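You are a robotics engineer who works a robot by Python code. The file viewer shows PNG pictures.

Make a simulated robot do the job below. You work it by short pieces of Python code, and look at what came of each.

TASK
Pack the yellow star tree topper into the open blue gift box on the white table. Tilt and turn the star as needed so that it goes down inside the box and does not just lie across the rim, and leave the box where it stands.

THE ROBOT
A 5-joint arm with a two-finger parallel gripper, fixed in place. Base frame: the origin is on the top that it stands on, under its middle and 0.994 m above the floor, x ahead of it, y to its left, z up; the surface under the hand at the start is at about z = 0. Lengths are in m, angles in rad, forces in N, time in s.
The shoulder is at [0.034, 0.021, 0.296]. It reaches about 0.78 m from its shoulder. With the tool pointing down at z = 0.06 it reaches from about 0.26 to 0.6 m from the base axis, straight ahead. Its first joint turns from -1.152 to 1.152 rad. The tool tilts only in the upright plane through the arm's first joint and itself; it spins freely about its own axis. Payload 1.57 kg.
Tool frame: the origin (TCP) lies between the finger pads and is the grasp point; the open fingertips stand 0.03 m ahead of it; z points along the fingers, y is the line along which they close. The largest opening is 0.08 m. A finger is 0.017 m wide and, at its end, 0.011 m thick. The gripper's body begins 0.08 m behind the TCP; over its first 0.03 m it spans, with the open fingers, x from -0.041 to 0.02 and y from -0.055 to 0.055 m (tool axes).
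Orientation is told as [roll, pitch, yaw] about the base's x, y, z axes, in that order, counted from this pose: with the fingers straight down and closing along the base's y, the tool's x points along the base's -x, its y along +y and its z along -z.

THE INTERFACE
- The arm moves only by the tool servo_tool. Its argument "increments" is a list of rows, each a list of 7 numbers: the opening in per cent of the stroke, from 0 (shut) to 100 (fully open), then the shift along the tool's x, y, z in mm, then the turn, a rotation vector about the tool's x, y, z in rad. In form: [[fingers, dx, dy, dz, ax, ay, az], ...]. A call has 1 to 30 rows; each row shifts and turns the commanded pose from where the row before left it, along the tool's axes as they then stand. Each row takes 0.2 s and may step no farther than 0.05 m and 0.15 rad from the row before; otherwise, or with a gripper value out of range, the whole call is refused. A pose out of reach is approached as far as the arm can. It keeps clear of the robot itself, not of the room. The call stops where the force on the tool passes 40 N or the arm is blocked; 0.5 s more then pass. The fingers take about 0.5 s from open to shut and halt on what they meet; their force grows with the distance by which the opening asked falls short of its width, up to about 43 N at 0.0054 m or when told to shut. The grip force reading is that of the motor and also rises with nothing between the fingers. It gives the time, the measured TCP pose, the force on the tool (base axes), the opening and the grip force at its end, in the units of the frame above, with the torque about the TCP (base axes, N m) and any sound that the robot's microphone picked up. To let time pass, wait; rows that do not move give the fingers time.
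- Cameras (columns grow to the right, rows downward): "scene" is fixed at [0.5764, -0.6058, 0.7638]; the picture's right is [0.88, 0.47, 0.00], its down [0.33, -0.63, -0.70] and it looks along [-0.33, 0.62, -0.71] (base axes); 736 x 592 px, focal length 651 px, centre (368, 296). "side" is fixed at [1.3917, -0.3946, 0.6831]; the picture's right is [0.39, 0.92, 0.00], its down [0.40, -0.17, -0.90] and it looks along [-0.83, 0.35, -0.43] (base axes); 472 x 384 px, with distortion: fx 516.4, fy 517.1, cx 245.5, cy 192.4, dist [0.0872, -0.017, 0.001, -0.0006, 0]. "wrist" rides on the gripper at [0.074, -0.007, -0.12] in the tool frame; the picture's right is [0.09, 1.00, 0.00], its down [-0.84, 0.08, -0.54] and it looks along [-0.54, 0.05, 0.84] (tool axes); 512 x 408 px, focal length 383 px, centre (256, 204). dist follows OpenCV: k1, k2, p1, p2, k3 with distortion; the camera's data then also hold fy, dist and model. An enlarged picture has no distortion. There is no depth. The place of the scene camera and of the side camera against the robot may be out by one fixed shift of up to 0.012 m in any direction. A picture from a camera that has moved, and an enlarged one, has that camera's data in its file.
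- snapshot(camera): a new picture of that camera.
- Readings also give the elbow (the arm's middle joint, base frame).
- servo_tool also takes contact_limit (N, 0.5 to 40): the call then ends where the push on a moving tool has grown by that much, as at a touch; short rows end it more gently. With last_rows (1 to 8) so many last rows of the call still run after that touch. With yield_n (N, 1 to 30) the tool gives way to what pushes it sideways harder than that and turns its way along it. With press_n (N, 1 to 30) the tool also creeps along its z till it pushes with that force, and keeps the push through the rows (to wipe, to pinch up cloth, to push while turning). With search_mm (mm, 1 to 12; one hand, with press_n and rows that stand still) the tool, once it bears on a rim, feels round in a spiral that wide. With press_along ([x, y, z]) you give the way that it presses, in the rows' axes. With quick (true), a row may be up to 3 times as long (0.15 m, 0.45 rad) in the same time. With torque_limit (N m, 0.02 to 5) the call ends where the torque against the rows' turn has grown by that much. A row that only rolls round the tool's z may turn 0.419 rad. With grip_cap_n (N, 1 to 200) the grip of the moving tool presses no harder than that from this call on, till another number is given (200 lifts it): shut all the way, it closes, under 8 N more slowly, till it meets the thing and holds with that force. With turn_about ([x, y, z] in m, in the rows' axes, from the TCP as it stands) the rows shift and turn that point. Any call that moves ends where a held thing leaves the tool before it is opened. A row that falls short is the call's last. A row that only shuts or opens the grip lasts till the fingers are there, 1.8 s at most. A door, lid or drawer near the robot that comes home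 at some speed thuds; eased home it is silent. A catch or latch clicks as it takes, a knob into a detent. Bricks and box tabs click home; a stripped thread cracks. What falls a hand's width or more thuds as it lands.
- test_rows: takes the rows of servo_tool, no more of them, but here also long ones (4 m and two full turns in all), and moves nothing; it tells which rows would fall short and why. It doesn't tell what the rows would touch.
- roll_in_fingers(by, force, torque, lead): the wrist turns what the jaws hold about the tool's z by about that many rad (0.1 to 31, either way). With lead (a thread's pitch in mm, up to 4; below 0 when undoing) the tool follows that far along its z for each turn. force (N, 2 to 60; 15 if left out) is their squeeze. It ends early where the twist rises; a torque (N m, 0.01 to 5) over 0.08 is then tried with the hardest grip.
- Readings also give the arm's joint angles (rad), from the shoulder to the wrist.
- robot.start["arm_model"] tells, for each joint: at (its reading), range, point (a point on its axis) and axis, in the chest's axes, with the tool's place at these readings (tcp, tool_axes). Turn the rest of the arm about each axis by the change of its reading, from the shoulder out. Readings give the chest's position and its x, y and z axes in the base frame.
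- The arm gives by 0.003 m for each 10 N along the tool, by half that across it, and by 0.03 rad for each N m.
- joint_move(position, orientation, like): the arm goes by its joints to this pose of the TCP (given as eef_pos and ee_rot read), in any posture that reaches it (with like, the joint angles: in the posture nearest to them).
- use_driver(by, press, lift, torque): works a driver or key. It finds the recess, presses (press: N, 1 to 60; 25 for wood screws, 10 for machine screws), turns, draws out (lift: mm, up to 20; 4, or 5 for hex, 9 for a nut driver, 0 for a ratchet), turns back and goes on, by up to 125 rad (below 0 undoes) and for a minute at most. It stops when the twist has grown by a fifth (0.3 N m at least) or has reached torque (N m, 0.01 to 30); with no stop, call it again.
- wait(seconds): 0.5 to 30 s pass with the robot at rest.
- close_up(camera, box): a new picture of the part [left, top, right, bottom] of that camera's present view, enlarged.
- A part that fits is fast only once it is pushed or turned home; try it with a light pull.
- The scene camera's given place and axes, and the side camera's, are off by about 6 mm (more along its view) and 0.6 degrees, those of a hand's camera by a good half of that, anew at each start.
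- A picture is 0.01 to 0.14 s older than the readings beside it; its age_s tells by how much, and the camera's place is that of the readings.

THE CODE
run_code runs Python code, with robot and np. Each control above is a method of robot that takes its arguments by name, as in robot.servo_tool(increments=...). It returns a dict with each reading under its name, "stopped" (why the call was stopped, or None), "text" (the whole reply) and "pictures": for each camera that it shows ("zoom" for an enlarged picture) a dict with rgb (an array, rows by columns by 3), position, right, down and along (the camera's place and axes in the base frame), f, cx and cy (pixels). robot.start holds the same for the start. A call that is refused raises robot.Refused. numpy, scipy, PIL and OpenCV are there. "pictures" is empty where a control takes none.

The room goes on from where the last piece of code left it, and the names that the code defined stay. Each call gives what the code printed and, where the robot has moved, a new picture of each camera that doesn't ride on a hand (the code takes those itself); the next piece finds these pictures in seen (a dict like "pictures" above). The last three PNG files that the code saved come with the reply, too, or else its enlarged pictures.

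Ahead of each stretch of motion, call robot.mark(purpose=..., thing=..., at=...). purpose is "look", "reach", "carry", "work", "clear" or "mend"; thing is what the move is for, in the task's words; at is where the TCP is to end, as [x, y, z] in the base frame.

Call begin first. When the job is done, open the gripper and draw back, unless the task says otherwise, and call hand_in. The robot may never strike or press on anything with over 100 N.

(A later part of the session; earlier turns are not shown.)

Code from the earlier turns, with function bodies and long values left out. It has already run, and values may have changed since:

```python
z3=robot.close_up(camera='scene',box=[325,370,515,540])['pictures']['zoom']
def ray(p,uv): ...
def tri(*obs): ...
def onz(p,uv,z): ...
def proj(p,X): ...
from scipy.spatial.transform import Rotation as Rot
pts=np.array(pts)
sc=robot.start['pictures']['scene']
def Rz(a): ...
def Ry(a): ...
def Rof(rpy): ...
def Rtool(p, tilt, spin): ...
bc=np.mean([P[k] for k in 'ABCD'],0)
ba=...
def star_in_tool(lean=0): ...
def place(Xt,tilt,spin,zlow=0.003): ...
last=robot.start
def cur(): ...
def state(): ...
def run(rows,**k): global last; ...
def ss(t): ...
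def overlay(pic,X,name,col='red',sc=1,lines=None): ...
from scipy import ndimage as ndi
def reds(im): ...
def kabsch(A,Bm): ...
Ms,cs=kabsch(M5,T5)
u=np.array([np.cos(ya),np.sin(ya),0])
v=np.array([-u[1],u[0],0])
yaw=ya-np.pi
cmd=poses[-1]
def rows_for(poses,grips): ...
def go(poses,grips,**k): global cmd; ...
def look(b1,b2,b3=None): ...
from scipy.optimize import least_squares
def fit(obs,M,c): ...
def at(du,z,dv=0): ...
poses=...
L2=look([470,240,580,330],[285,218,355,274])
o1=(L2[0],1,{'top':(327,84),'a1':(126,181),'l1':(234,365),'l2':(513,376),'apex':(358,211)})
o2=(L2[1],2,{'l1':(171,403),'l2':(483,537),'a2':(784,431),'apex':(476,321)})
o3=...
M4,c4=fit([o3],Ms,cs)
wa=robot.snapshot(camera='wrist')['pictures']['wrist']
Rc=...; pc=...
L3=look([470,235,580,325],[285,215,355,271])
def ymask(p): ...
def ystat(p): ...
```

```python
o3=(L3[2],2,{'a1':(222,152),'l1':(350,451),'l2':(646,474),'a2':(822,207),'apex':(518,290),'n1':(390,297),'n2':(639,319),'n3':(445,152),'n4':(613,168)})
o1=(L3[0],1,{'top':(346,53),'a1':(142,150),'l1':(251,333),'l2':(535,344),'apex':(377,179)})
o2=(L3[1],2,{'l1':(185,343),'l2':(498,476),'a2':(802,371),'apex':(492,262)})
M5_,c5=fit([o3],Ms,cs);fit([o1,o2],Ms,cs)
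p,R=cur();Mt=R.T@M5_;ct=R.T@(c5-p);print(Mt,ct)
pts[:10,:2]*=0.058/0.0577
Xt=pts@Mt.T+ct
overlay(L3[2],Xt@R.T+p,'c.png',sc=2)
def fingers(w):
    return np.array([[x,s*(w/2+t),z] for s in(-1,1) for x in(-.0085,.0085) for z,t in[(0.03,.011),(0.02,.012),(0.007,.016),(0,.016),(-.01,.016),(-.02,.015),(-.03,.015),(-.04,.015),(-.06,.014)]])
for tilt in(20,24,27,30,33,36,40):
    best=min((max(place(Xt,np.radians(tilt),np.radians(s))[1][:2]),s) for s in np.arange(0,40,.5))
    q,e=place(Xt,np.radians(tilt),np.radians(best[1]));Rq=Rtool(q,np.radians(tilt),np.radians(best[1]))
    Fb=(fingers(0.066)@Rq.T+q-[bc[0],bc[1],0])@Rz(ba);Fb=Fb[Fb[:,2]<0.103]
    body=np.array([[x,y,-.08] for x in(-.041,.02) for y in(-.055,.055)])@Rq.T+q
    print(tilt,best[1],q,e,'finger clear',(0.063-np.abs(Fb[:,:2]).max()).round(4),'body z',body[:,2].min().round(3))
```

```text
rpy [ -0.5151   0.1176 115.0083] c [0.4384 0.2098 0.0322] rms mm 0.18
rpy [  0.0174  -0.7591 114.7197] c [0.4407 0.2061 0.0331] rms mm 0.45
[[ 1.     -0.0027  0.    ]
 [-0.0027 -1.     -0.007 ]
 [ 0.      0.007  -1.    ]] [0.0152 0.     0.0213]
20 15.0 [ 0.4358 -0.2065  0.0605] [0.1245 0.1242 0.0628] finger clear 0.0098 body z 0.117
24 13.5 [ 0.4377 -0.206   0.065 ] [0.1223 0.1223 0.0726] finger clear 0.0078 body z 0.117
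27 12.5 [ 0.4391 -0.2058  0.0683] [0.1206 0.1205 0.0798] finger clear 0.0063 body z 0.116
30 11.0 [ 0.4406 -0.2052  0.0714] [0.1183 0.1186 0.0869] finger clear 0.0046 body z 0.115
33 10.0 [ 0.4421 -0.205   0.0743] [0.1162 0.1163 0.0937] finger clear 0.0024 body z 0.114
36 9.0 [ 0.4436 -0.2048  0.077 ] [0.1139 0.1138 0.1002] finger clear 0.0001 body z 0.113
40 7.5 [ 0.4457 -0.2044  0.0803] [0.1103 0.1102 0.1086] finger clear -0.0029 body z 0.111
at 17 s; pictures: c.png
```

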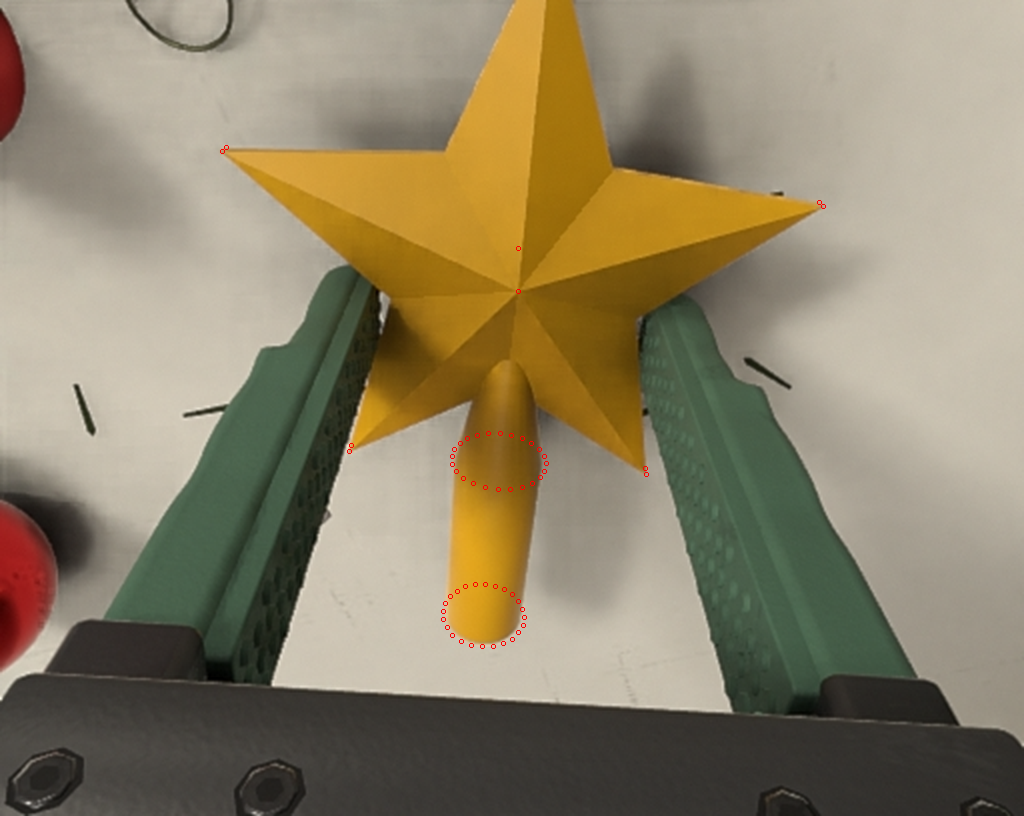

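```python
t1,s1=np.radians(33),np.radians(10)
pe,ext=place(Xt,t1,s1,zlow=0.114);print(pe,ext)
p0=cmd[0];t0=0;s0=yaw-np.arctan2(p0[1],p0[0])
r0,az0=np.hypot(*p0[:2]),np.arctan2(p0[1],p0[0]);r1,az1=np.hypot(*pe[:2]),np.arctan2(pe[1],pe[0])
N=22;poses=[]
for i in range(1,N+1):
    s=ss(i/N)
    z=p0[2]+(0.192-p0[2])*ss(i/14)+(pe[2]-0.192)*ss((i-16)/6)
    r=r0+(r1-r0)*s;az=az0+(az1-az0)*s
    q=np.array([r*np.cos(az),r*np.sin(az),z])
    poses.append((q,Rtool(q,t1*ss((i-3)/(N-3)),s0+(s1-s0)*s)))
ok=True
for q,Q_ in poses:
    X=Xt@Q_.T+q;Xb=(X-[bc[0],bc[1],0])@Rz(ba);d=np.abs(Xb[:,:2]).max(1).min()-0.065
    if d<0.03 and X[:,2].min()<0.112: ok=False
    print(q,X[:,2].min().round(3),d.round(3))
tr=robot.test_rows(increments=rows_for(poses,0))['text'];print(tr,ok)
if ok and 'every row is in reach' in tr:
    robot.mark(purpose='carry',thing='yellow star tree topper',at=list(map(float,pe)))
    go(poses,0)
    L4=look([310,300,540,510],[85,170,225,290]);T4=cur();print(ystat(L4[2]))
```

```text
[ 0.4421 -0.205   0.1853] [0.1162 0.1163 0.0937]
[0.4461 0.1925 0.054 ] 0.022 0.163
[0.4489 0.1859 0.0598] 0.027 0.162
[0.4531 0.1755 0.0685] 0.036 0.161
[0.4584 0.1614 0.0798] 0.047 0.159
[0.4642 0.1441 0.0928] 0.06 0.156
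[0.47   0.124  0.1071] 0.074 0.143
[0.4755 0.1013 0.122 ] 0.088 0.123
[0.4802 0.0765 0.1369] 0.101 0.113
[0.4838 0.0502 0.1512] 0.113 0.101
[0.4859 0.0227 0.1642] 0.122 0.087
[ 0.4865 -0.0053  0.1755] 0.13 0.072
[ 0.4855 -0.0333  0.1842] 0.135 0.055
[ 0.483  -0.0607  0.19  ] 0.137 0.034
[ 0.479 -0.087  0.192] 0.135 0.012
[ 0.474  -0.1118  0.192 ] 0.131 -0.008
[ 0.4681 -0.1344  0.192 ] 0.128 -0.025
[ 0.462  -0.1546  0.1915] 0.125 -0.039
[ 0.4559 -0.1718  0.1903] 0.122 -0.043
[ 0.4504 -0.1858  0.1886] 0.119 -0.046
[ 0.446  -0.1962  0.187 ] 0.116 -0.052
[ 0.4431 -0.2027  0.1858] 0.115 -0.055
[ 0.4421 -0.205   0.1853] 0.114 -0.057
would fall short: row 20 (row 20: joint 4 at its end (1 is at the shoulder); short by 0.012 m and 0.035 rad; no clear posture reaches the last pose from here; it does with the tool turned by [-0.07, -0.244, -0.017] rad about the base axes) True
at 17 s; pictures: scene, side
```

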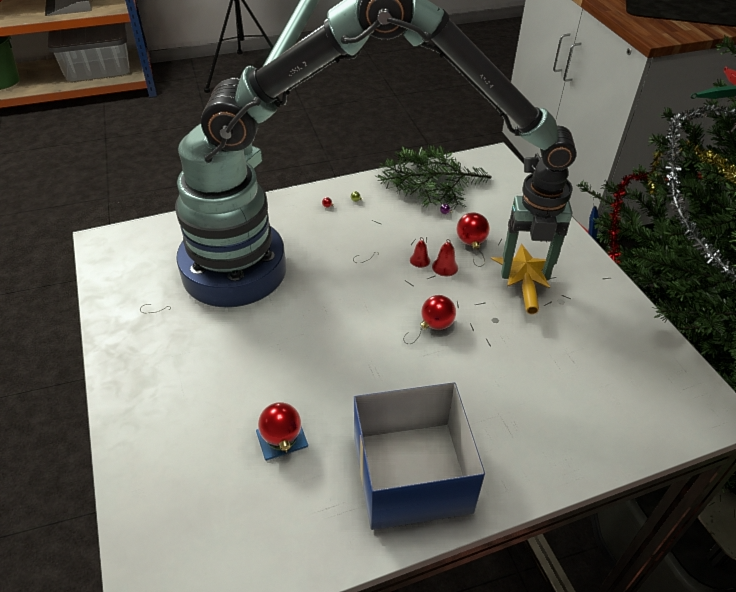

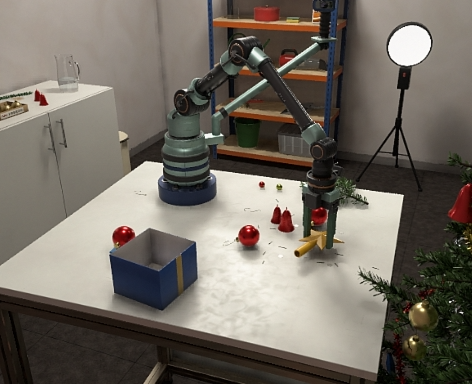

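```python
am=robot.start['arm_model']
def fk(q):
    Rm=np.eye(3);t=np.zeros(3)
    for i in range(7):
        ax=np.array(am['axis'][i])
        if not ax.any(): continue
        Ri=Rot.from_rotvec(ax/np.linalg.norm(ax)*(q[i]-am['at'][i])).as_matrix();pt=np.array(am['point'][i])
        t=t+Rm@(pt-Ri@pt);Rm=Rm@Ri
    return Rm@np.array(am['tcp'])+t+np.array(robot.start['chest position']),Rm@np.array(am['tool_axes']).T
def ik(p,R):
    def res(x):
        a,b=fk([x[0],x[1],0,x[2],0,x[3],x[4]]);return np.r_[a-p,0.2*Rot.from_matrix(b.T@R).as_rotvec()]
    r=least_squares(res,[0.4,0.9,1.0,1.5,0],bounds=([-1.2,-1.4,0.035,-1.86,-3],[1.2,2.05,2.56,2.164,3]));return r.x,np.linalg.norm(r.fun).round(4)
print(fk(last['joint angles'])[0],cur()[0])
sp=lambda t:np.interp(t,[20,24,27,30,33],[15,13.5,12.5,11.2,10])
for zl in(0.114,0.07,0.035,0.003):
    for t in(22,25,27,29,31):
        q,e=place(Xt,np.radians(t),np.radians(sp(t)),zlow=zl);Q_=Rtool(q,np.radians(t),np.radians(sp(t)))
        print(zl,t,q,*ik(q,Q_))
print(*ik(*poses[18]),*ik(*poses[19]))
```

```text
[0.444  0.1951 0.0531] [0.4447 0.196  0.0535]
0.114 22 [ 0.4367 -0.2063  0.1738] [ 0.4398  0.9587  0.8632  1.7037 -0.2473] 0.0001
0.114 25 [ 0.4381 -0.206   0.1771] [ 0.438   1.0345  0.7334  1.8102 -0.2285] 0.0001
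0.114 27 [ 0.4391 -0.2058  0.1793] [ 0.4369  1.0948  0.6296  1.8886 -0.2169] 0.0001
0.114 29 [ 0.4401 -0.2055  0.1814] [ 0.4355  1.1702  0.4984  1.9793 -0.2018] 0.0001
0.114 31 [ 0.4411 -0.2052  0.1834] [ 0.4341  1.3082  0.2518  2.1228 -0.1873] 0.0001
0.07 22 [ 0.4367 -0.2063  0.1298] [ 0.4398  1.0165  0.9097  1.5995 -0.2473] 0.0001
0.07 25 [ 0.4381 -0.206   0.1331] [ 0.438   1.0867  0.7871  1.7042 -0.2285] 0.0001
0.07 27 [ 0.4391 -0.2058  0.1353] [ 0.4369  1.1415  0.6917  1.7798 -0.2169] 0.0001
0.07 29 [ 0.4401 -0.2055  0.1374] [ 0.4355  1.2067  0.5776  1.8636 -0.2018] 0.0001
0.07 31 [ 0.4411 -0.2052  0.1394] [ 0.4341  1.2961  0.4193  1.9674 -0.1873] 0.0001
0.035 22 [ 0.4367 -0.2063  0.0948] [ 0.4398  1.0779  0.9196  1.5282 -0.2473] 0.0001
0.035 25 [ 0.4381 -0.206   0.0981] [ 0.438   1.1464  0.7976  1.6341 -0.2285] 0.0001
0.035 27 [ 0.4391 -0.2058  0.1003] [ 0.4369  1.1999  0.7029  1.7102 -0.2169] 0.0001
0.035 29 [ 0.4401 -0.2055  0.1024] [ 0.4355  1.2635  0.59    1.7943 -0.2018] 0.0001
0.035 31 [ 0.4411 -0.2052  0.1044] [ 0.4341  1.3499  0.4359  1.897  -0.1873] 0.0001
0.003 22 [ 0.4367 -0.2063  0.0628] [ 0.4398  1.1451  0.9084  1.4723 -0.2473] 0.0001
0.003 25 [ 0.4381 -0.206   0.0661] [ 0.438   1.2136  0.7838  1.5806 -0.2285] 0.0001
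0.003 27 [ 0.4391 -0.2058  0.0683] [ 0.4369  1.268   0.6859  1.6591 -0.2169] 0.0001
0.003 29 [ 0.4401 -0.2055  0.0704] [ 0.4355  1.334   0.5671  1.7468 -0.2018] 0.0001
0.003 31 [ 0.4411 -0.2052  0.0724] [ 0.4341  1.4291  0.3954  1.8583 -0.1873] 0.0001
[ 0.3899  1.3396  0.1746  2.164  -0.0859] 0.0003 [ 0.4131  1.3377  0.189   2.164  -0.1332] 0.0028
at 17 s; pictures: none, as the robot has not moved
```

```python
t1,s1=np.radians(25),np.radians(sp(25))
pe,ext=place(Xt,t1,s1,zlow=0.114);print(pe,ext)
r1,az1=np.hypot(*pe[:2]),np.arctan2(pe[1],pe[0])
N=22;poses=[]
for i in range(1,N+1):
    s=ss(i/N)
    z=p0[2]+(0.182-p0[2])*ss(i/14)+(pe[2]-0.182)*ss((i-16)/6)
    r=r0+(r1-r0)*s;az=az0+(az1-az0)*s
    q=np.array([r*np.cos(az),r*np.sin(az),z])
    poses.append((q,Rtool(q,t1*ss((i-3)/(N-3)),s0+(s1-s0)*s)))
ok=True
for q,Q_ in poses:
    X=Xt@Q_.T+q;Xb=(X-[bc[0],bc[1],0])@Rz(ba);d=np.abs(Xb[:,:2]).max(1).min()-0.065
    if d<0.03 and X[:,2].min()<0.112: ok=False
tr=robot.test_rows(increments=rows_for(poses,0))['text'];print(tr,ok)
if ok and 'every row is in reach' in tr:
    robot.mark(purpose='carry',thing='yellow star tree topper',at=list(map(float,pe)))
    go(poses,0)
    L4=look([310,300,540,510],[85,170,225,290]);T4=cur();print(ystat(L4[2]))
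```

```text
[ 0.4381 -0.206   0.1771] [0.1218 0.1218 0.075 ]
every row is in reach True
t: 22.0
eef_pos: [0.4372, -0.207, 0.1769]
ee_rot: [0.106, 0.427, -0.187]
force: [0.4, -0.2, 0.0]
wrist_torque: [-0.03, 0.0, 0.01]
gripper_width: 0.0547
grasp_force: 42.4
joint angles: [0.44, 1.033, 0.0, 0.731, 0.0, 1.815, -0.23]
elbow: [0.2493, -0.1174, 0.4079]
joints allow a turn about the tool's z of: [3.142, -2.793]
chest position: [-0.0002, -0.0007, 0.2967]
chest axes: [[1.0, 0.0, 0.0], [0.0, 1.0, 0.0], [0.0, 0.0, 1.0]]
cmd [ 0.4381 -0.206   0.1771]
(np.int64(32907), np.float64(256.23), np.float64(141.17), np.int64(112), np.int64(409), np.int64(323))
at 22 s; pictures: scene, side, a.png, b.png, c.png
```

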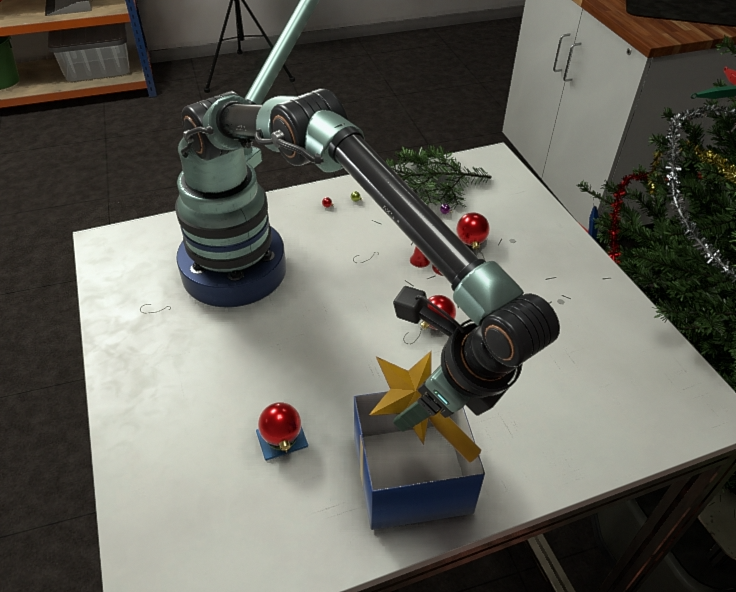

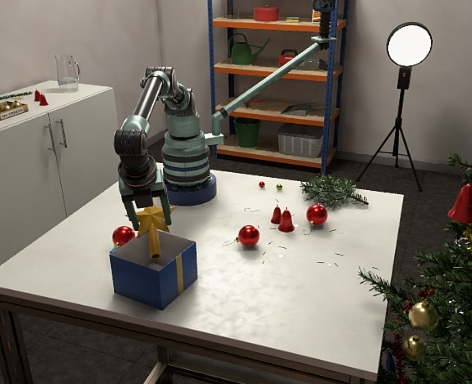

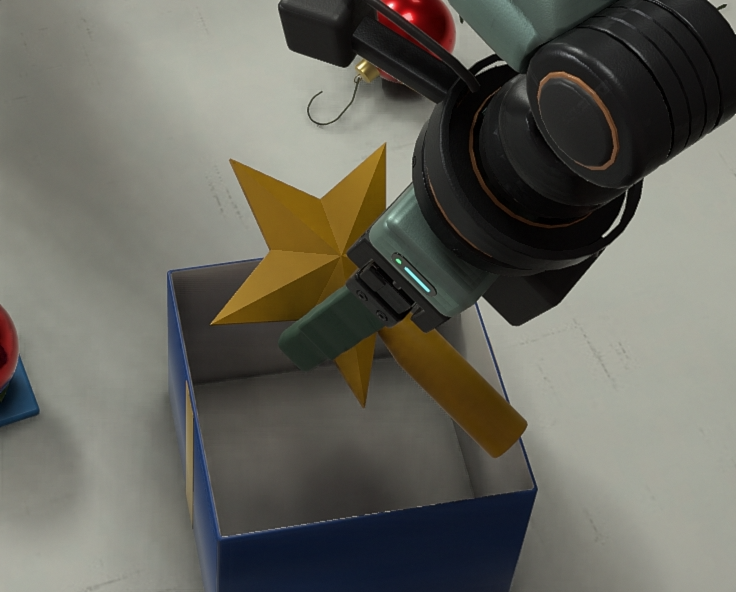

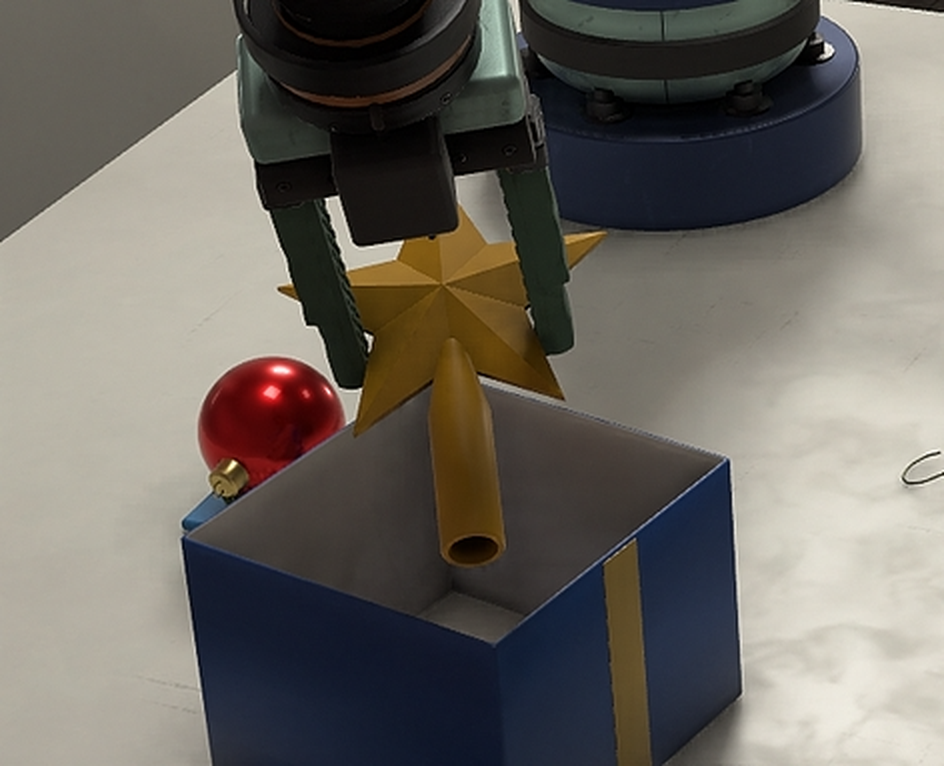

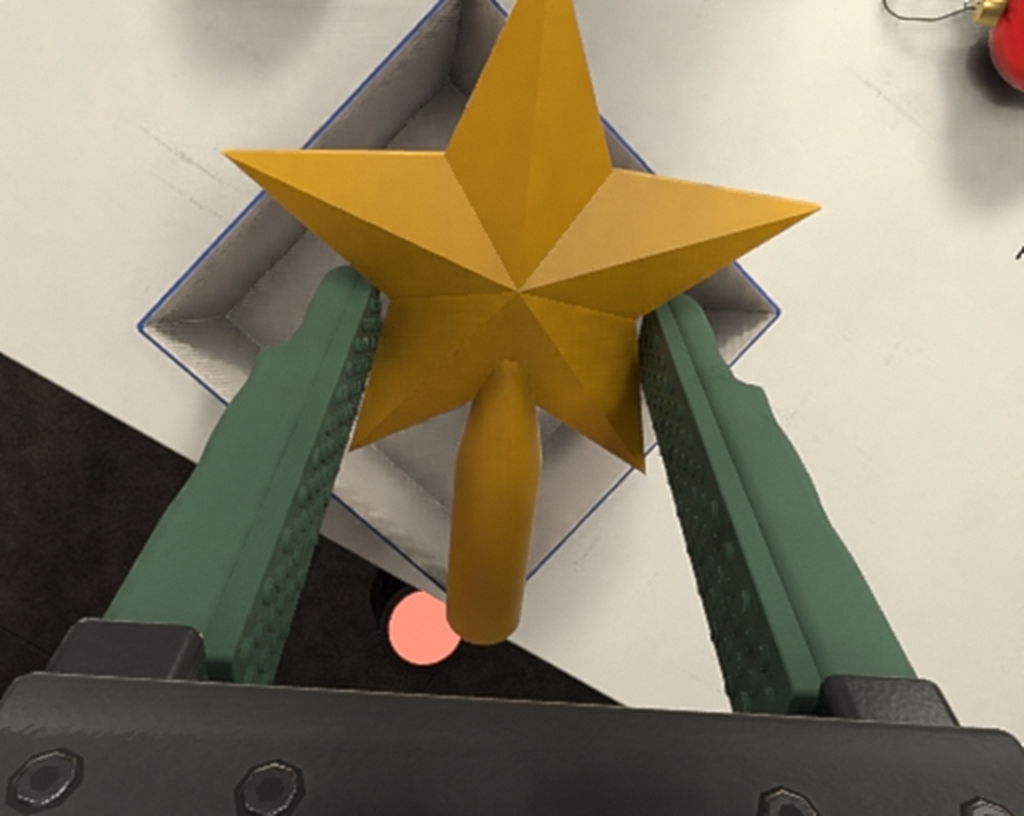

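```python
o3=(L4[2],2,{'a1':(222,152),'l1':(350,452),'l2':(645,474),'a2':(822,207),'apex':(518,291),'n1':(390,298),'n2':(639,319),'n3':(445,153),'n4':(613,169)})
Mw,cw=fit([o3],T4[1]@Mt,T4[0]+T4[1]@ct)
p,R=T4;Mt=R.T@Mw;ct=R.T@(cw-p);print(Mt,ct);Xt=pts@Mt.T+ct
o1=(L4[0],1,{'top':(230,158),'a1':(211,324),'l1':(364,407),'a2':(386,142),'apex':(341,257)})
o2=(L4[1],2,{'a1':(277,288),'l1':(355,434),'l2':(566,401),'a2':(607,232),'apex':(443,283)})
Mf,cf=fit([o1,o2],Mw,cw);print('wrist-fixed',cw-cf, 'box via fixed',bc+cw-cf)
# blue rim pixels in the wrist picture
im=L4[2]['rgb'].astype(float);m=(im[...,2]>im[...,0]+22)&(im[...,2]>im[...,1]+15);yy,xx=np.nonzero(m);print(len(xx))
for h in(0.095,0.097,0.099):
    X=np.array([onz(L4[2],(a+.5,b+.5),h) for a,b in zip(xx,yy)])
    r=least_squares(lambda x:np.abs(((X-[x[0],x[1],0])@Rz(x[2]))[:,:2]).max(1)-x[3],[bc[0],bc[1],ba,0.064],loss='soft_l1',f_scale=0.0005)
    print(h,r.x[:2],np.degrees(r.x[2]),2*r.x[3],np.std(r.fun))
print(tri((L4[2],(138/2,327/2)),(z3,(203,422))),tri((L4[2],(781/2,313/2)),(z3,(491,44))))
print(onz(L4[2],(227/2,317/2),0.002),onz(L4[2],(452/2,82/2),0.002))
```

```text
rpy [ -6.3546 -24.2406 169.4174] c [ 0.4158 -0.1992  0.166 ] rms mm 0.17
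[[ 1.     -0.0025  0.0037]
 [-0.0025 -1.     -0.004 ]
 [ 0.0037  0.004  -1.    ]] [0.0159 0.0017 0.0195]
rpy [ -6.0286 -27.5434 169.2301] c [ 0.4192 -0.2023  0.165 ] rms mm 1.8
wrist-fixed [-0.0034  0.0031  0.001 ] box via fixed [ 0.427  -0.2028  0.0975]
444
0.095 [ 0.4279 -0.203 ] 37.63400365310887 0.13131933958644015 0.0002891589147103604
0.097 [ 0.4278 -0.2031] 37.63401570022756 0.1301393335484794 0.0002865607438898989
0.099 [ 0.4277 -0.2033] 37.6340278553719 0.12895933039200058 0.00028396257786676574
(array([ 0.417 , -0.2942,  0.0971]), array([0.001, 0.001])) (array([ 0.4407, -0.1084,  0.0908]), array([0.0001, 0.0001]))
[ 0.4172 -0.2925  0.002 ] [ 0.3405 -0.1908  0.002 ]
at 22 s; pictures: none, as the robot has not moved
```

```python
bc0=bc.copy()
bc=np.array([0.4275,-0.2031,0.099]);ba=np.radians(37.65)
pc,Rc=cmd
Mt=Rc.T@Mw;ct=Rc.T@(cw-pc);Xt=pts@Mt.T+ct;print(ct)
def pose_at(t,zl):
    q,e=place(Xt,np.radians(t),np.radians(sp(t)),zlow=zl);return q,Rtool(q,np.radians(t),np.radians(sp(t)))
def clear(q,Q_,Y):
    Xb=(Y@Q_.T+q-[bc[0],bc[1],0])@Rz(ba);return np.r_[0.063+Xb[:,:2].min(0),0.063-Xb[:,:2].max(0)]
poses=[pose_at(t,zl) for t,zl in[(25.5,0.111),(26.5,0.103),(27.5,0.091),(28.3,0.077),(28.9,0.063),(29.3,0.051),(29.5,0.044)]]
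for q,Q_ in poses: print(q,clear(q,Q_,Xt),(Xt@Q_.T+q)[[0,2,8],2])
tr=robot.test_rows(increments=rows_for(poses,0))['text'];print(tr)
if 'every row is in reach' in tr:
    robot.mark(purpose='carry',thing='yellow star tree topper',at=list(map(float,pose_at(28,0.003)[0])))
    go(poses,0,contact_limit=3)
    L5=look([320,340,530,530],[90,195,220,315]);T5=cur();print(ystat(L5[2]))
def boxfit(pic,h=0.099):
    im=pic['rgb'].astype(float);m=(im[...,2]>im[...,0]+22)&(im[...,2]>im[...,1]+15);yy,xx=np.nonzero(m)
    X=np.array([onz(pic,(a+.5,b+.5),h) for a,b in zip(xx,yy)])
    r=least_squares(lambda x:np.abs(((X-[x[0],x[1],0])@Rz(x[2]))[:,:2]).max(1)-x[3],[bc[0],bc[1],ba,0.064],loss='soft_l1',f_scale=0.0005)
    print('box',len(xx),r.x[:2],np.degrees(r.x[2]),2*r.x[3],np.std(r.fun));return r.x
def camR(pic): return np.array([pic['right'],pic['down'],pic['along']]).T
Xc=(pts@Mw.T+cw-L4[2]['position'])@camR(L4[2])
def report(pic):
    x=boxfit(pic);X=Xc@camR(pic).T+pic['position'];Xb=(X-[x[0],x[1],0])@Rz(x[2])
    print('clear',np.r_[0.063+Xb[:,:2].min(0),0.063-Xb[:,:2].max(0)],'z',X[:,2].min(),X[[0,2,8],2]);return Rz(x[2])[:2,:2]@((Xb[:,:2].min(0)+Xb[:,:2].max(0))/2)
off=report(L5[2]);print(off)
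```

```text
[0.0165 0.0004 0.0198]
[ 0.436  -0.2035  0.1727] [0.0022 0.0022 0.0022 0.0022] [0.185  0.1626 0.1738]
[ 0.4364 -0.2034  0.1657] [0.0025 0.0026 0.0025 0.0026] [0.1794 0.1563 0.1676]
[ 0.4369 -0.2033  0.1548] [0.0028 0.0029 0.0028 0.0029] [0.1698 0.146  0.1574]
[ 0.4372 -0.2032  0.1416] [0.0031 0.0031 0.0031 0.0031] [0.1577 0.1334 0.1448]
[ 0.4375 -0.2031  0.1282] [0.0033 0.0033 0.0033 0.0033] [0.1451 0.1205 0.1318]
[ 0.4377 -0.203   0.1166] [0.0035 0.0035 0.0035 0.0035] [0.134  0.1092 0.1205]
[ 0.4378 -0.203   0.1098] [0.0036 0.0035 0.0036 0.0035] [0.1275 0.1026 0.1138]
every row is in reach
t: 25.5
eef_pos: [0.437, -0.2004, 0.1112]
ee_rot: [0.109, 0.505, -0.205]
force: [-0.9, 0.0, -0.1]
wrist_torque: [0.03, 0.02, -0.01]
gripper_width: 0.0547
grasp_force: 42.8
joint angles: [0.429, 1.234, 0.0, 0.618, 0.0, 1.805, -0.197]
elbow: [0.2647, -0.1222, 0.3588]
joints allow a turn about the tool's z of: [3.142, -2.793]
chest position: [-0.0002, -0.0007, 0.2967]
chest axes: [[1.0, 0.0, 0.0], [0.0, 1.0, 0.0], [0.0, 0.0, 1.0]]
cmd [ 0.4378 -0.203   0.1098]
(np.int64(33021), np.float64(256.89), np.float64(138.37), np.int64(110), np.int64(409), np.int64(320))
box 1354 [ 0.4271 -0.2032] 37.607761053292684 0.12882453728983015 0.00027636984296433337
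clear [0.0059 0.0044 0.0011 0.0025] z 0.043347636280484825 [0.1266 0.1018 0.1129]
[0.0013 0.0022]
at 26 s; pictures: scene, side, a.png, b.png, c.png
```

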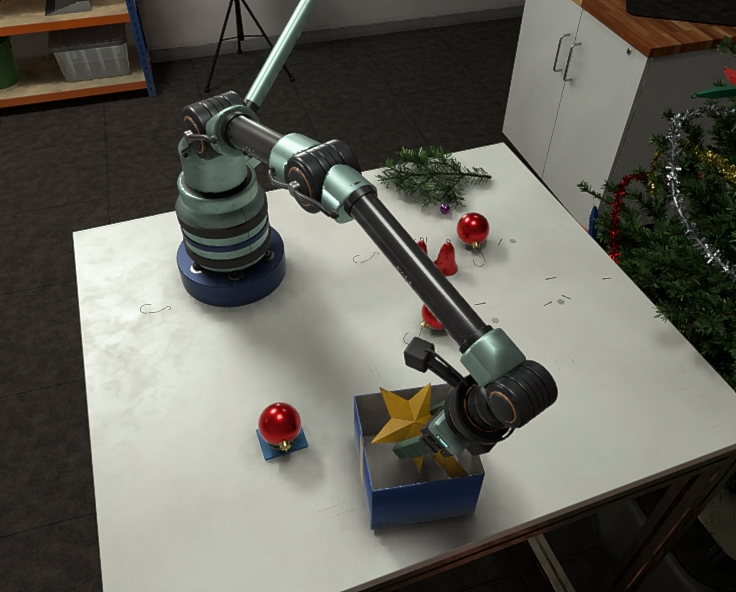

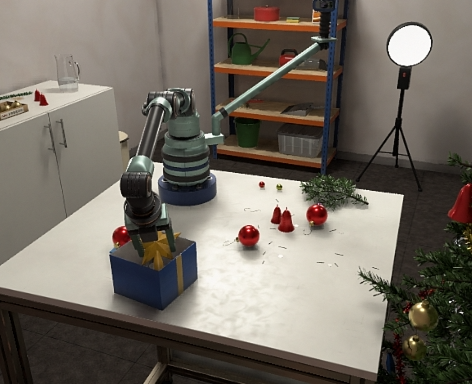

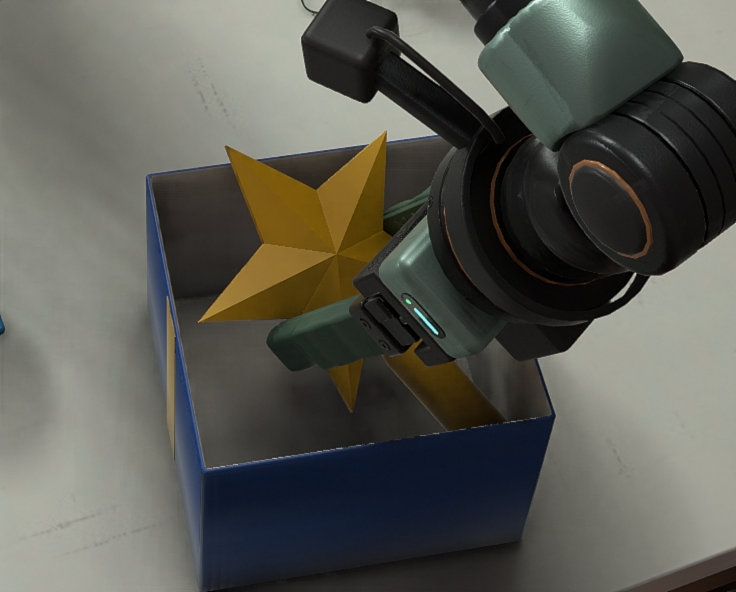

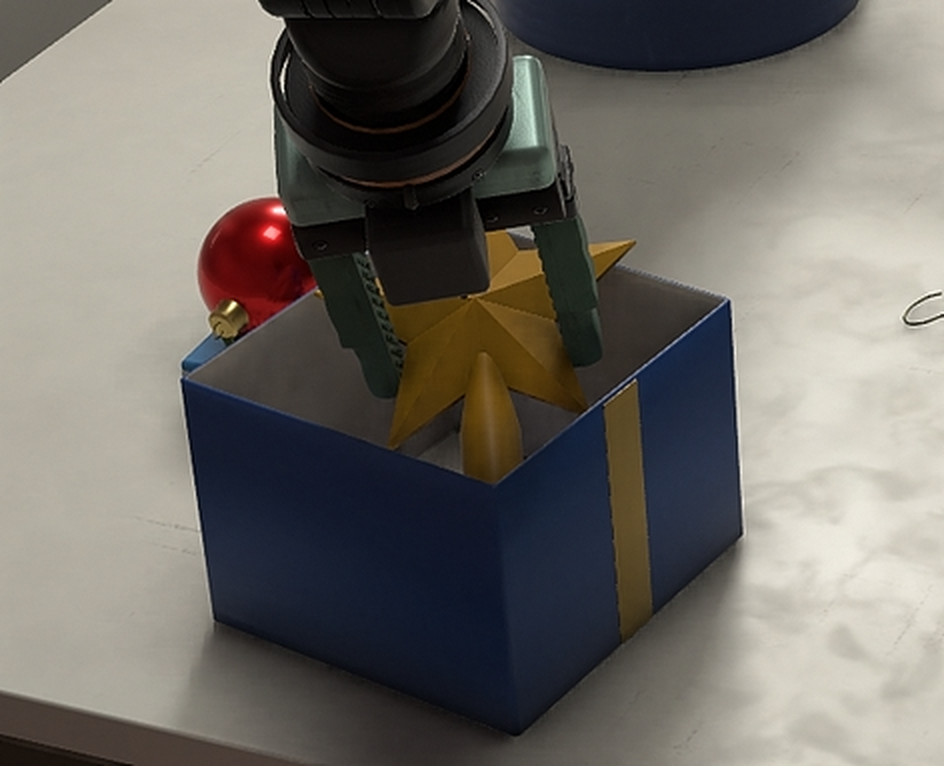

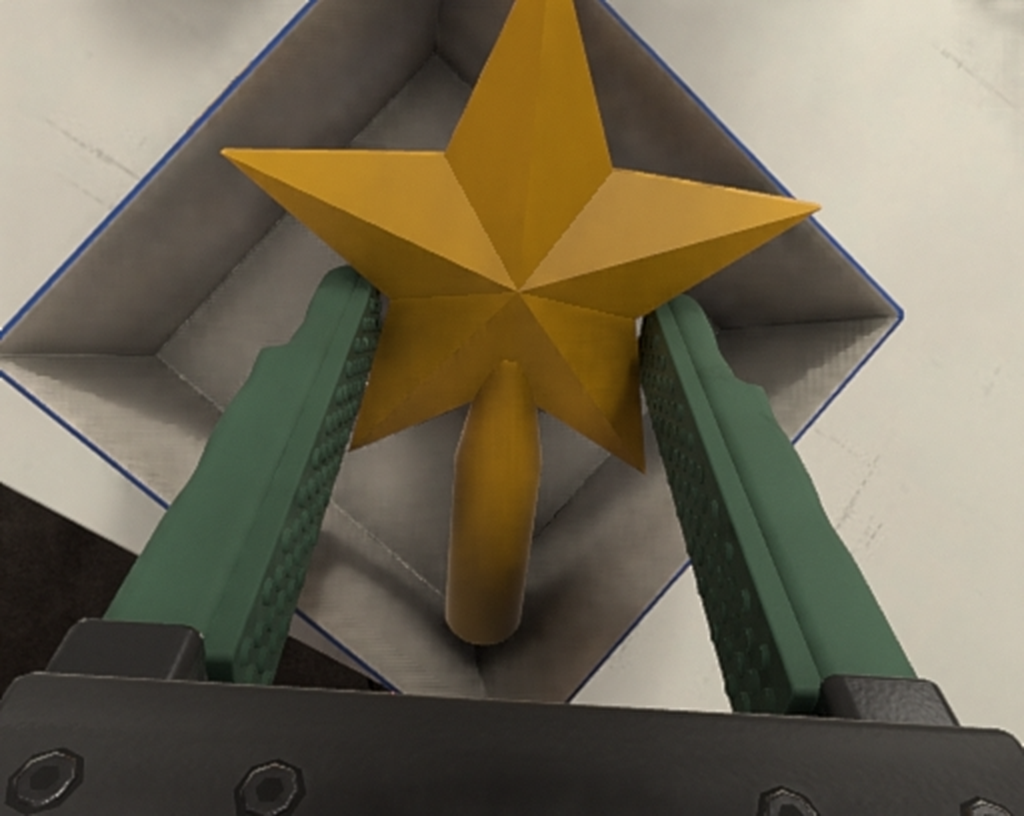

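```python
d=-np.r_[off,0]
def pa_(t,zl):
    q,Q_=pose_at(t,zl);return q+d,Rtool(q+d,np.radians(t),np.radians(sp(t)))
poses=[pa_(t,zl) for t,zl in[(29.5,0.040),(29.5,0.032),(29.3,0.023),(28.5,0.014),(27.3,0.007),(26.5,0.002)]]
q,Q_=poses[-1];Fq=fingers(0.066);Fq=Fq[(Fq@Q_.T+q)[:,2]<0.103];print(clear(q-d,Q_,Fq))
tr=robot.test_rows(increments=rows_for(poses,0))['text'];print(tr)
if 'every row is in reach' in tr:
    robot.mark(purpose='carry',thing='yellow star tree topper',at=list(map(float,poses[-1][0])))
    go(poses,0,contact_limit=2.5)
    L6=look([320,340,530,530],[90,195,220,315]);T6=cur();print(ystat(L6[2]));off2=report(L6[2]);print(off2)
```

```text
[0.0244 0.0059 0.0056 0.0238]
every row is in reach
t: 28.2
eef_pos: [0.4352, -0.2048, 0.0688]
ee_rot: [0.111, 0.454, -0.193]
force: [0.5, 0.6, -0.9]
wrist_torque: [0.0, -0.01, 0.0]
gripper_width: 0.0547
grasp_force: 42.9
joint angles: [0.442, 1.225, 0.0, 0.763, 0.0, 1.62, -0.222]
elbow: [0.2635, -0.1264, 0.3621]
joints allow a turn about the tool's z of: [3.142, -2.793]
chest position: [-0.0002, -0.0007, 0.2967]
chest axes: [[1.0, 0.0, 0.0], [0.0, 1.0, 0.0], [0.0, 0.0, 1.0]]
stopped in row 6: the force on the tool changed by as much as was asked; the commanded pose now lies on the row's line, as far along as the tool got
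cmd [ 0.4352 -0.2048  0.0688]
(np.int64(32841), np.float64(256.76), np.float64(139.8), np.int64(113), np.int64(408), np.int64(322))
box 1489 [ 0.4273 -0.2041] 37.62623081133522 0.12913227111800188 0.0002712118352850578
clear [0.0012 0.0023 0.0039 0.0028] z 0.004662193434666034 [0.081  0.0579 0.0694]
[-0.0009 -0.001 ]
at 28 s; pictures: scene, side, a.png, b.png, c.png
```

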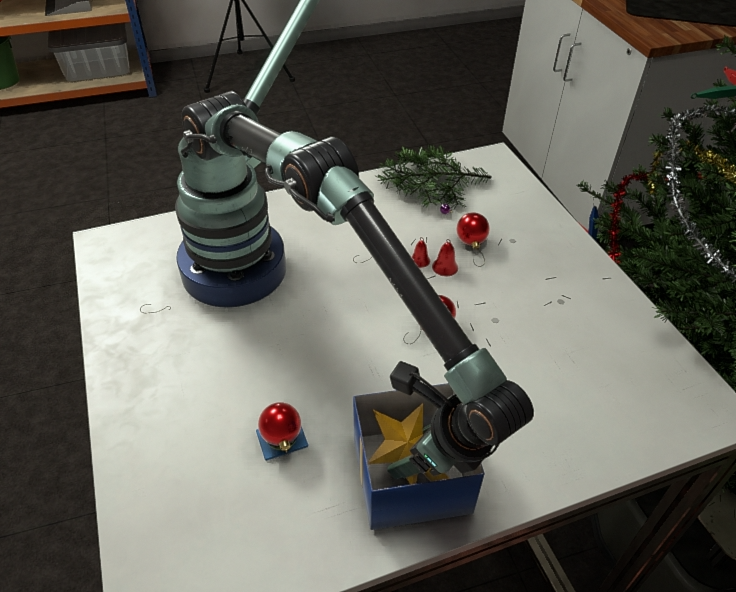

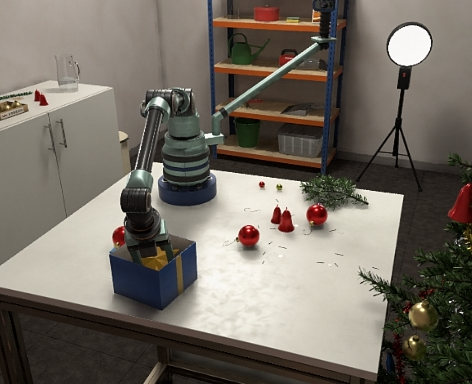

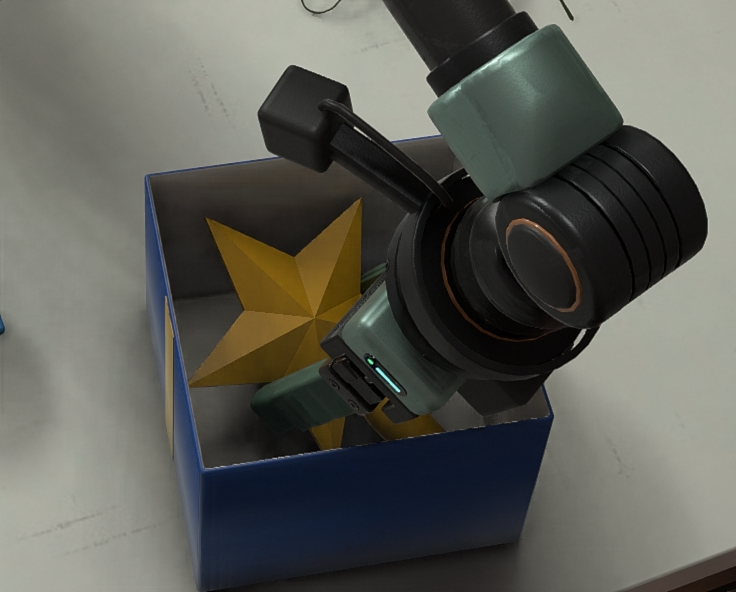

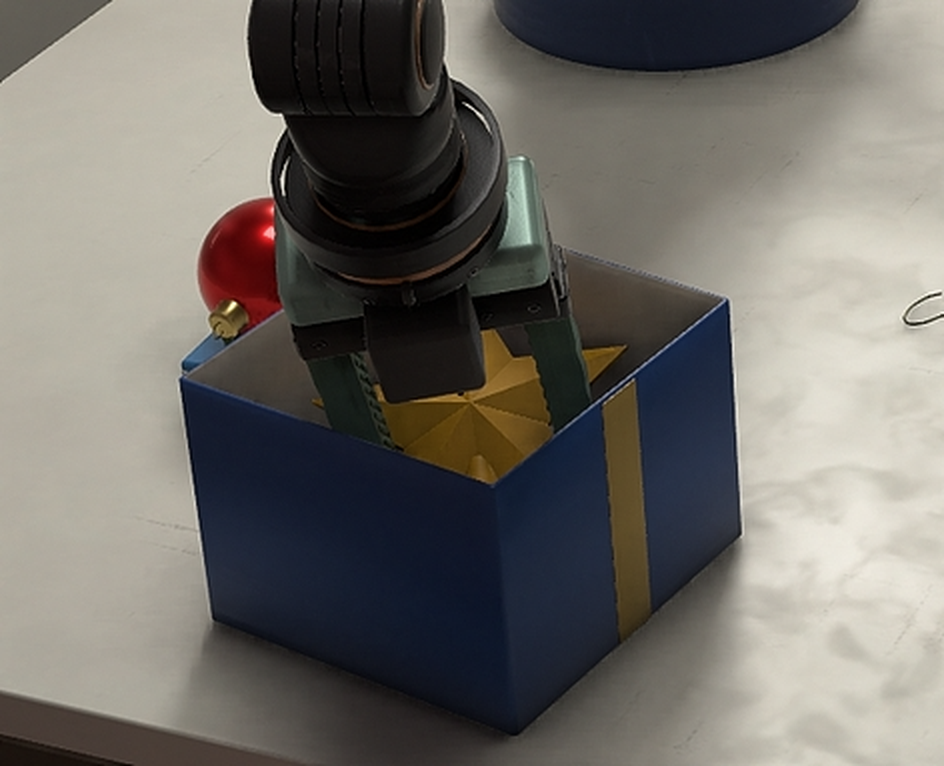

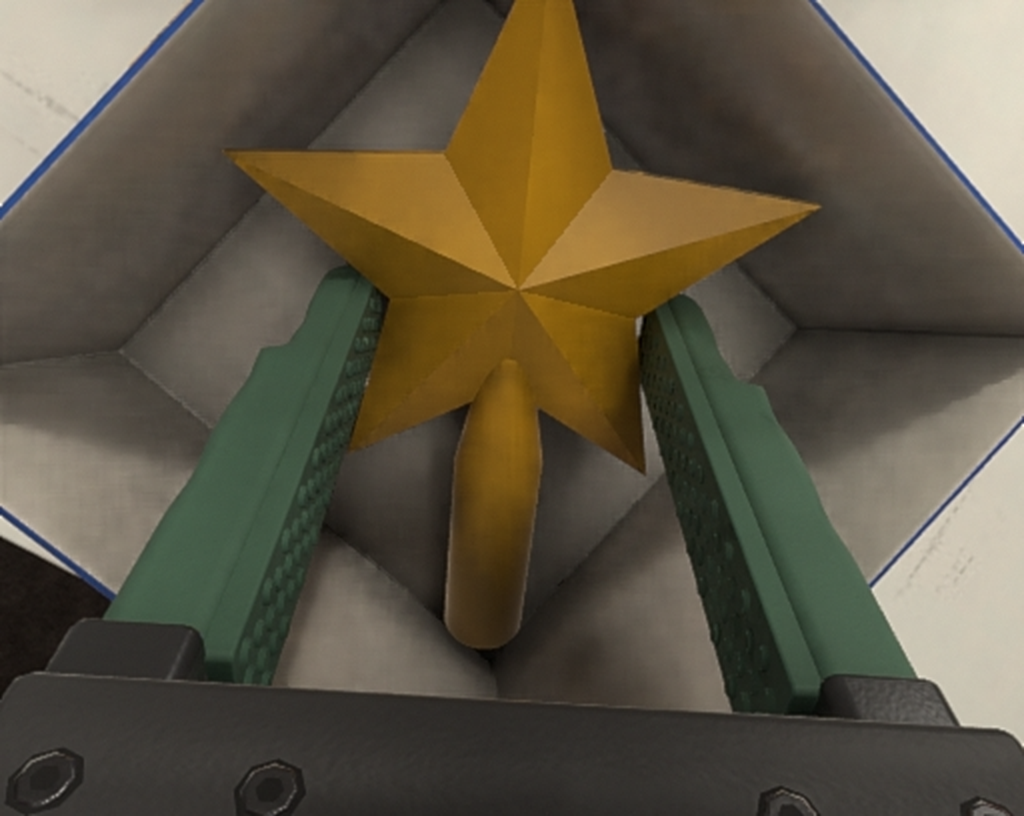

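```python
robot.mark(purpose='clear',thing='yellow star tree topper',at=list(map(float,cmd[0])))
run([[74,0,0,0,0,0,0],[81,0,0,0,0,0,0]])
L7=look([320,340,530,530],[90,195,220,315]);x=boxfit(L7[2])
```

```text
t: 29.1
eef_pos: [0.4355, -0.2048, 0.0688]
ee_rot: [0.11, 0.456, -0.195]
force: [-0.9, -0.3, 0.1]
mean force: [-0.18, -0.14, 0.04]
wrist_torque: [-0.01, 0.02, -0.02]
gripper_width: 0.0648
grasp_force: 0.0
joint angles: [0.44, 1.232, 0.0, 0.75, 0.0, 1.628, -0.22]
elbow: [0.2632, -0.1231, 0.3591]
joints allow a turn about the tool's z of: [3.142, -2.793]
chest position: [-0.0002, -0.0007, 0.2967]
chest axes: [[1.0, 0.0, 0.0], [0.0, 1.0, 0.0], [0.0, 0.0, 1.0]]
box 1430 [ 0.4273 -0.2052] 37.493092095795966 0.12986447339425503 0.0002783287372097463
at 29 s; pictures: scene, side, a.png, b.png, c.png
```

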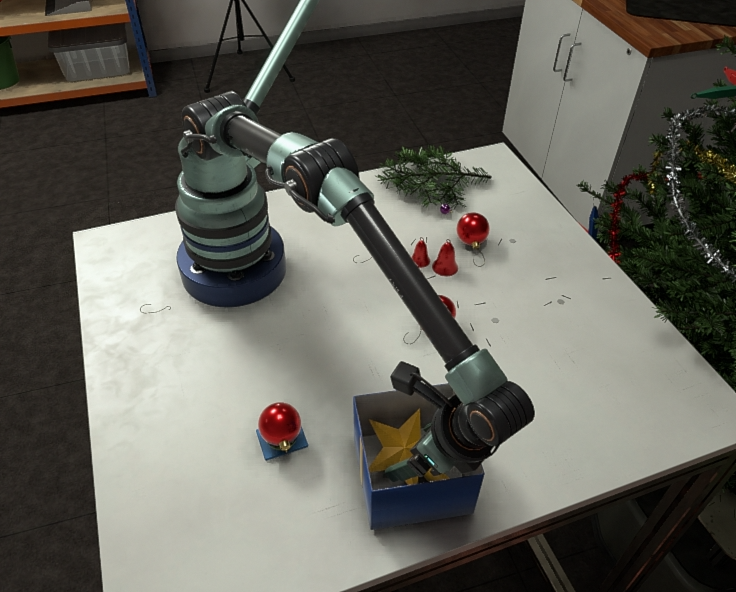

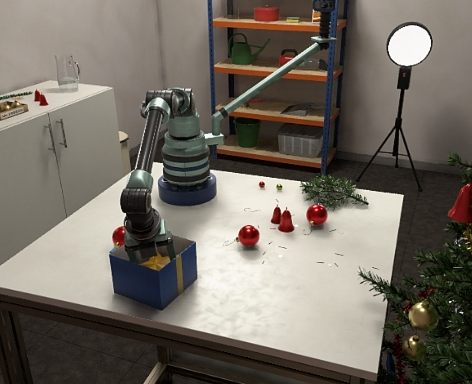

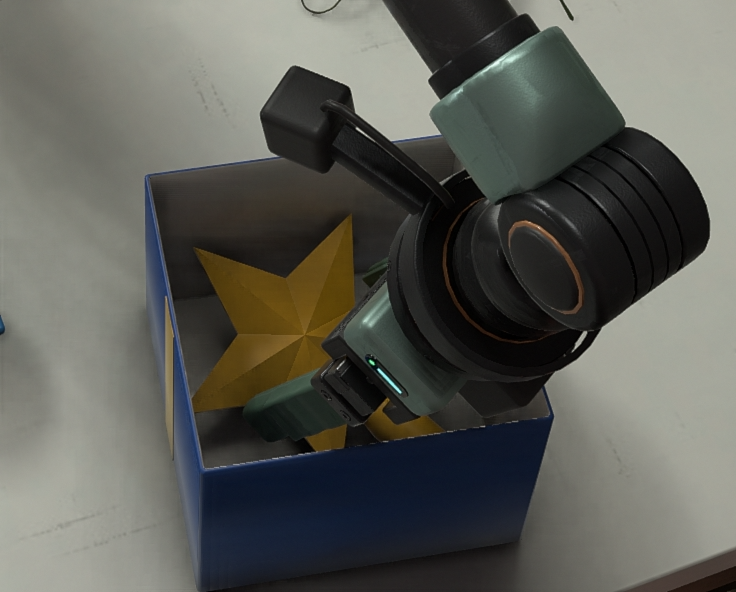

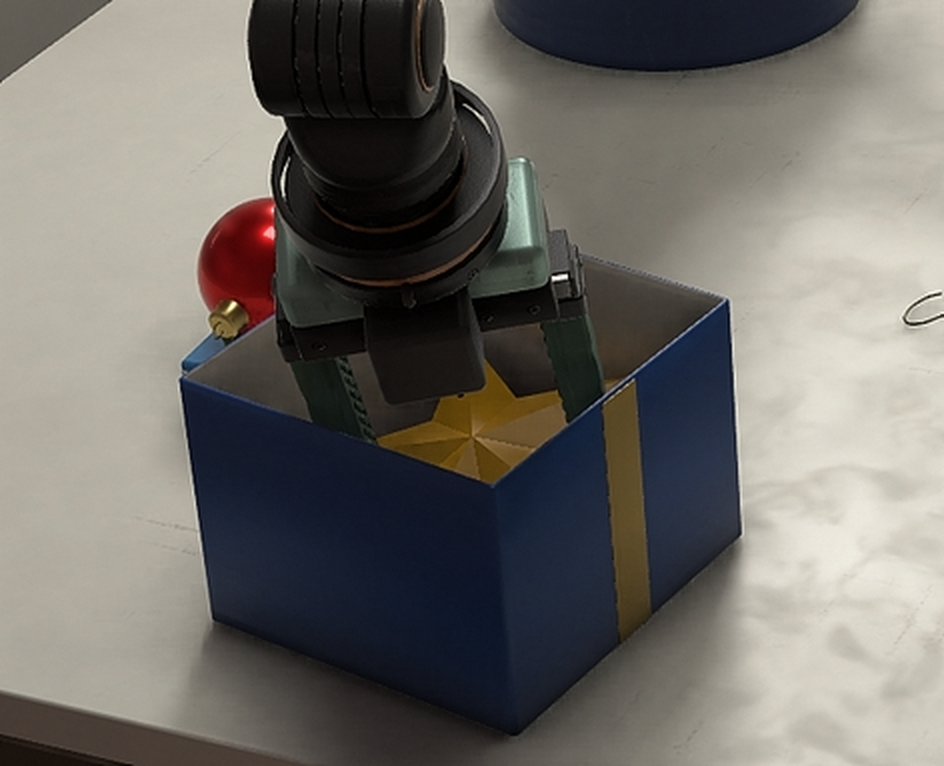

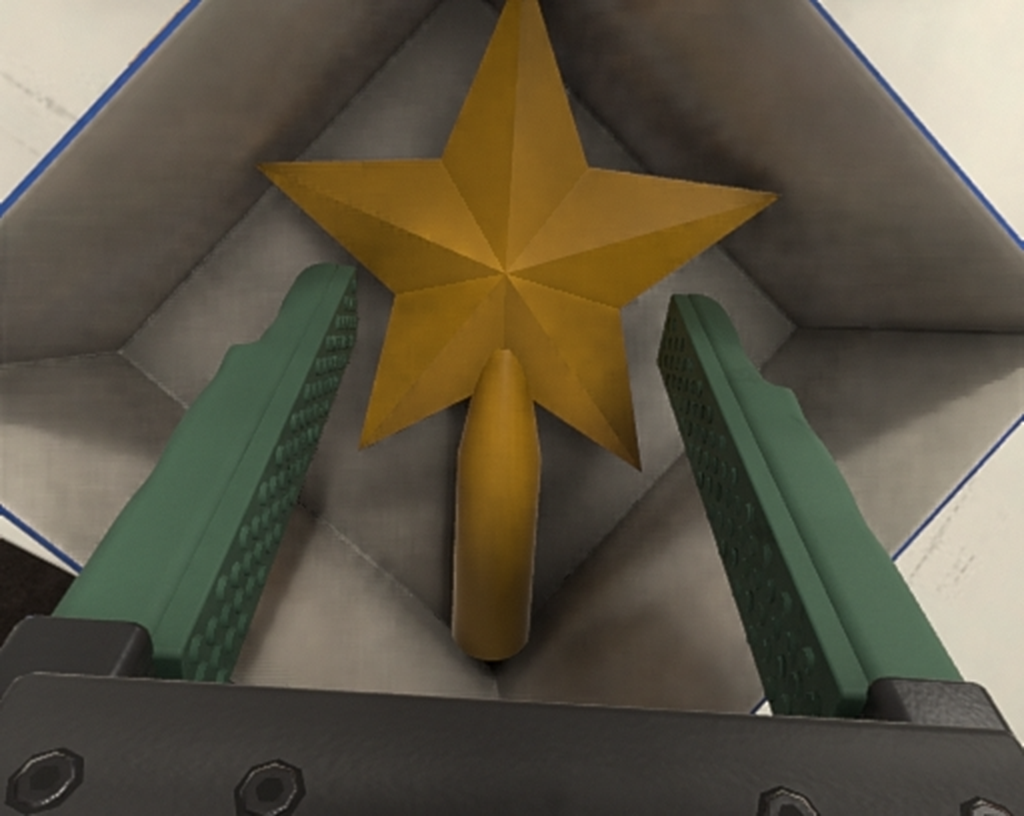

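```python
cmd=cur();p0,t0,s0=state()
pe=np.array([p0[0]*0.94,p0[1]*0.94,0.26]);N=11;poses=[];gr=[]
for i in range(1,N+1):
    s=ss(i/N);q=p0+(pe-p0)*np.array([s*s,s*s,s])
    poses.append((q,Rtool(q,t0*(1-s),s0)));gr.append(81 if q[2]<0.15 else 100)
tr=robot.test_rows(increments=rows_for(poses,gr))['text'];print(tr)
if 'every row is in reach' in tr:
    robot.mark(purpose='clear',thing='yellow star tree topper',at=list(map(float,pe)))
    go(poses,gr)
    L8=look([325,370,515,540],[95,218,215,318])
    print(reds(sc['rgb']));print(reds(robot.snapshot(camera='scene')['pictures']['scene']['rgb']))
```

```text
every row is in reach
t: 31.8
eef_pos: [0.4095, -0.1925, 0.2593]
ee_rot: [0.0, 0.002, -0.223]
force: [0.5, -0.8, -0.2]
wrist_torque: [-0.01, 0.01, -0.01]
gripper_width: 0.0802
grasp_force: 0.1
joint angles: [0.44, 0.365, 0.0, 1.461, 0.0, 1.318, -0.218]
elbow: [0.14, -0.0685, 0.528]
joints allow a turn about the tool's z of: [3.142, -2.793]
chest position: [-0.0002, -0.0007, 0.2967]
chest axes: [[1.0, 0.0, 0.0], [0.0, 1.0, 0.0], [0.0, 0.0, 1.0]]
cmd [ 0.4094 -0.1925  0.26  ]
[array([202.4, 326.7]), array([228.4, 472.6]), array([255.4, 420. ]), array([261. , 445.2]), array([312.1, 438.4]), array([423.2, 279. ])]
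[array([202.4, 326.7]), array([228.5, 474.8]), array([310.1, 426.9]), array([314. , 450.4]), array([423.3, 279. ])]
at 32 s; pictures: scene, side, a.png, b.png, c.png
```

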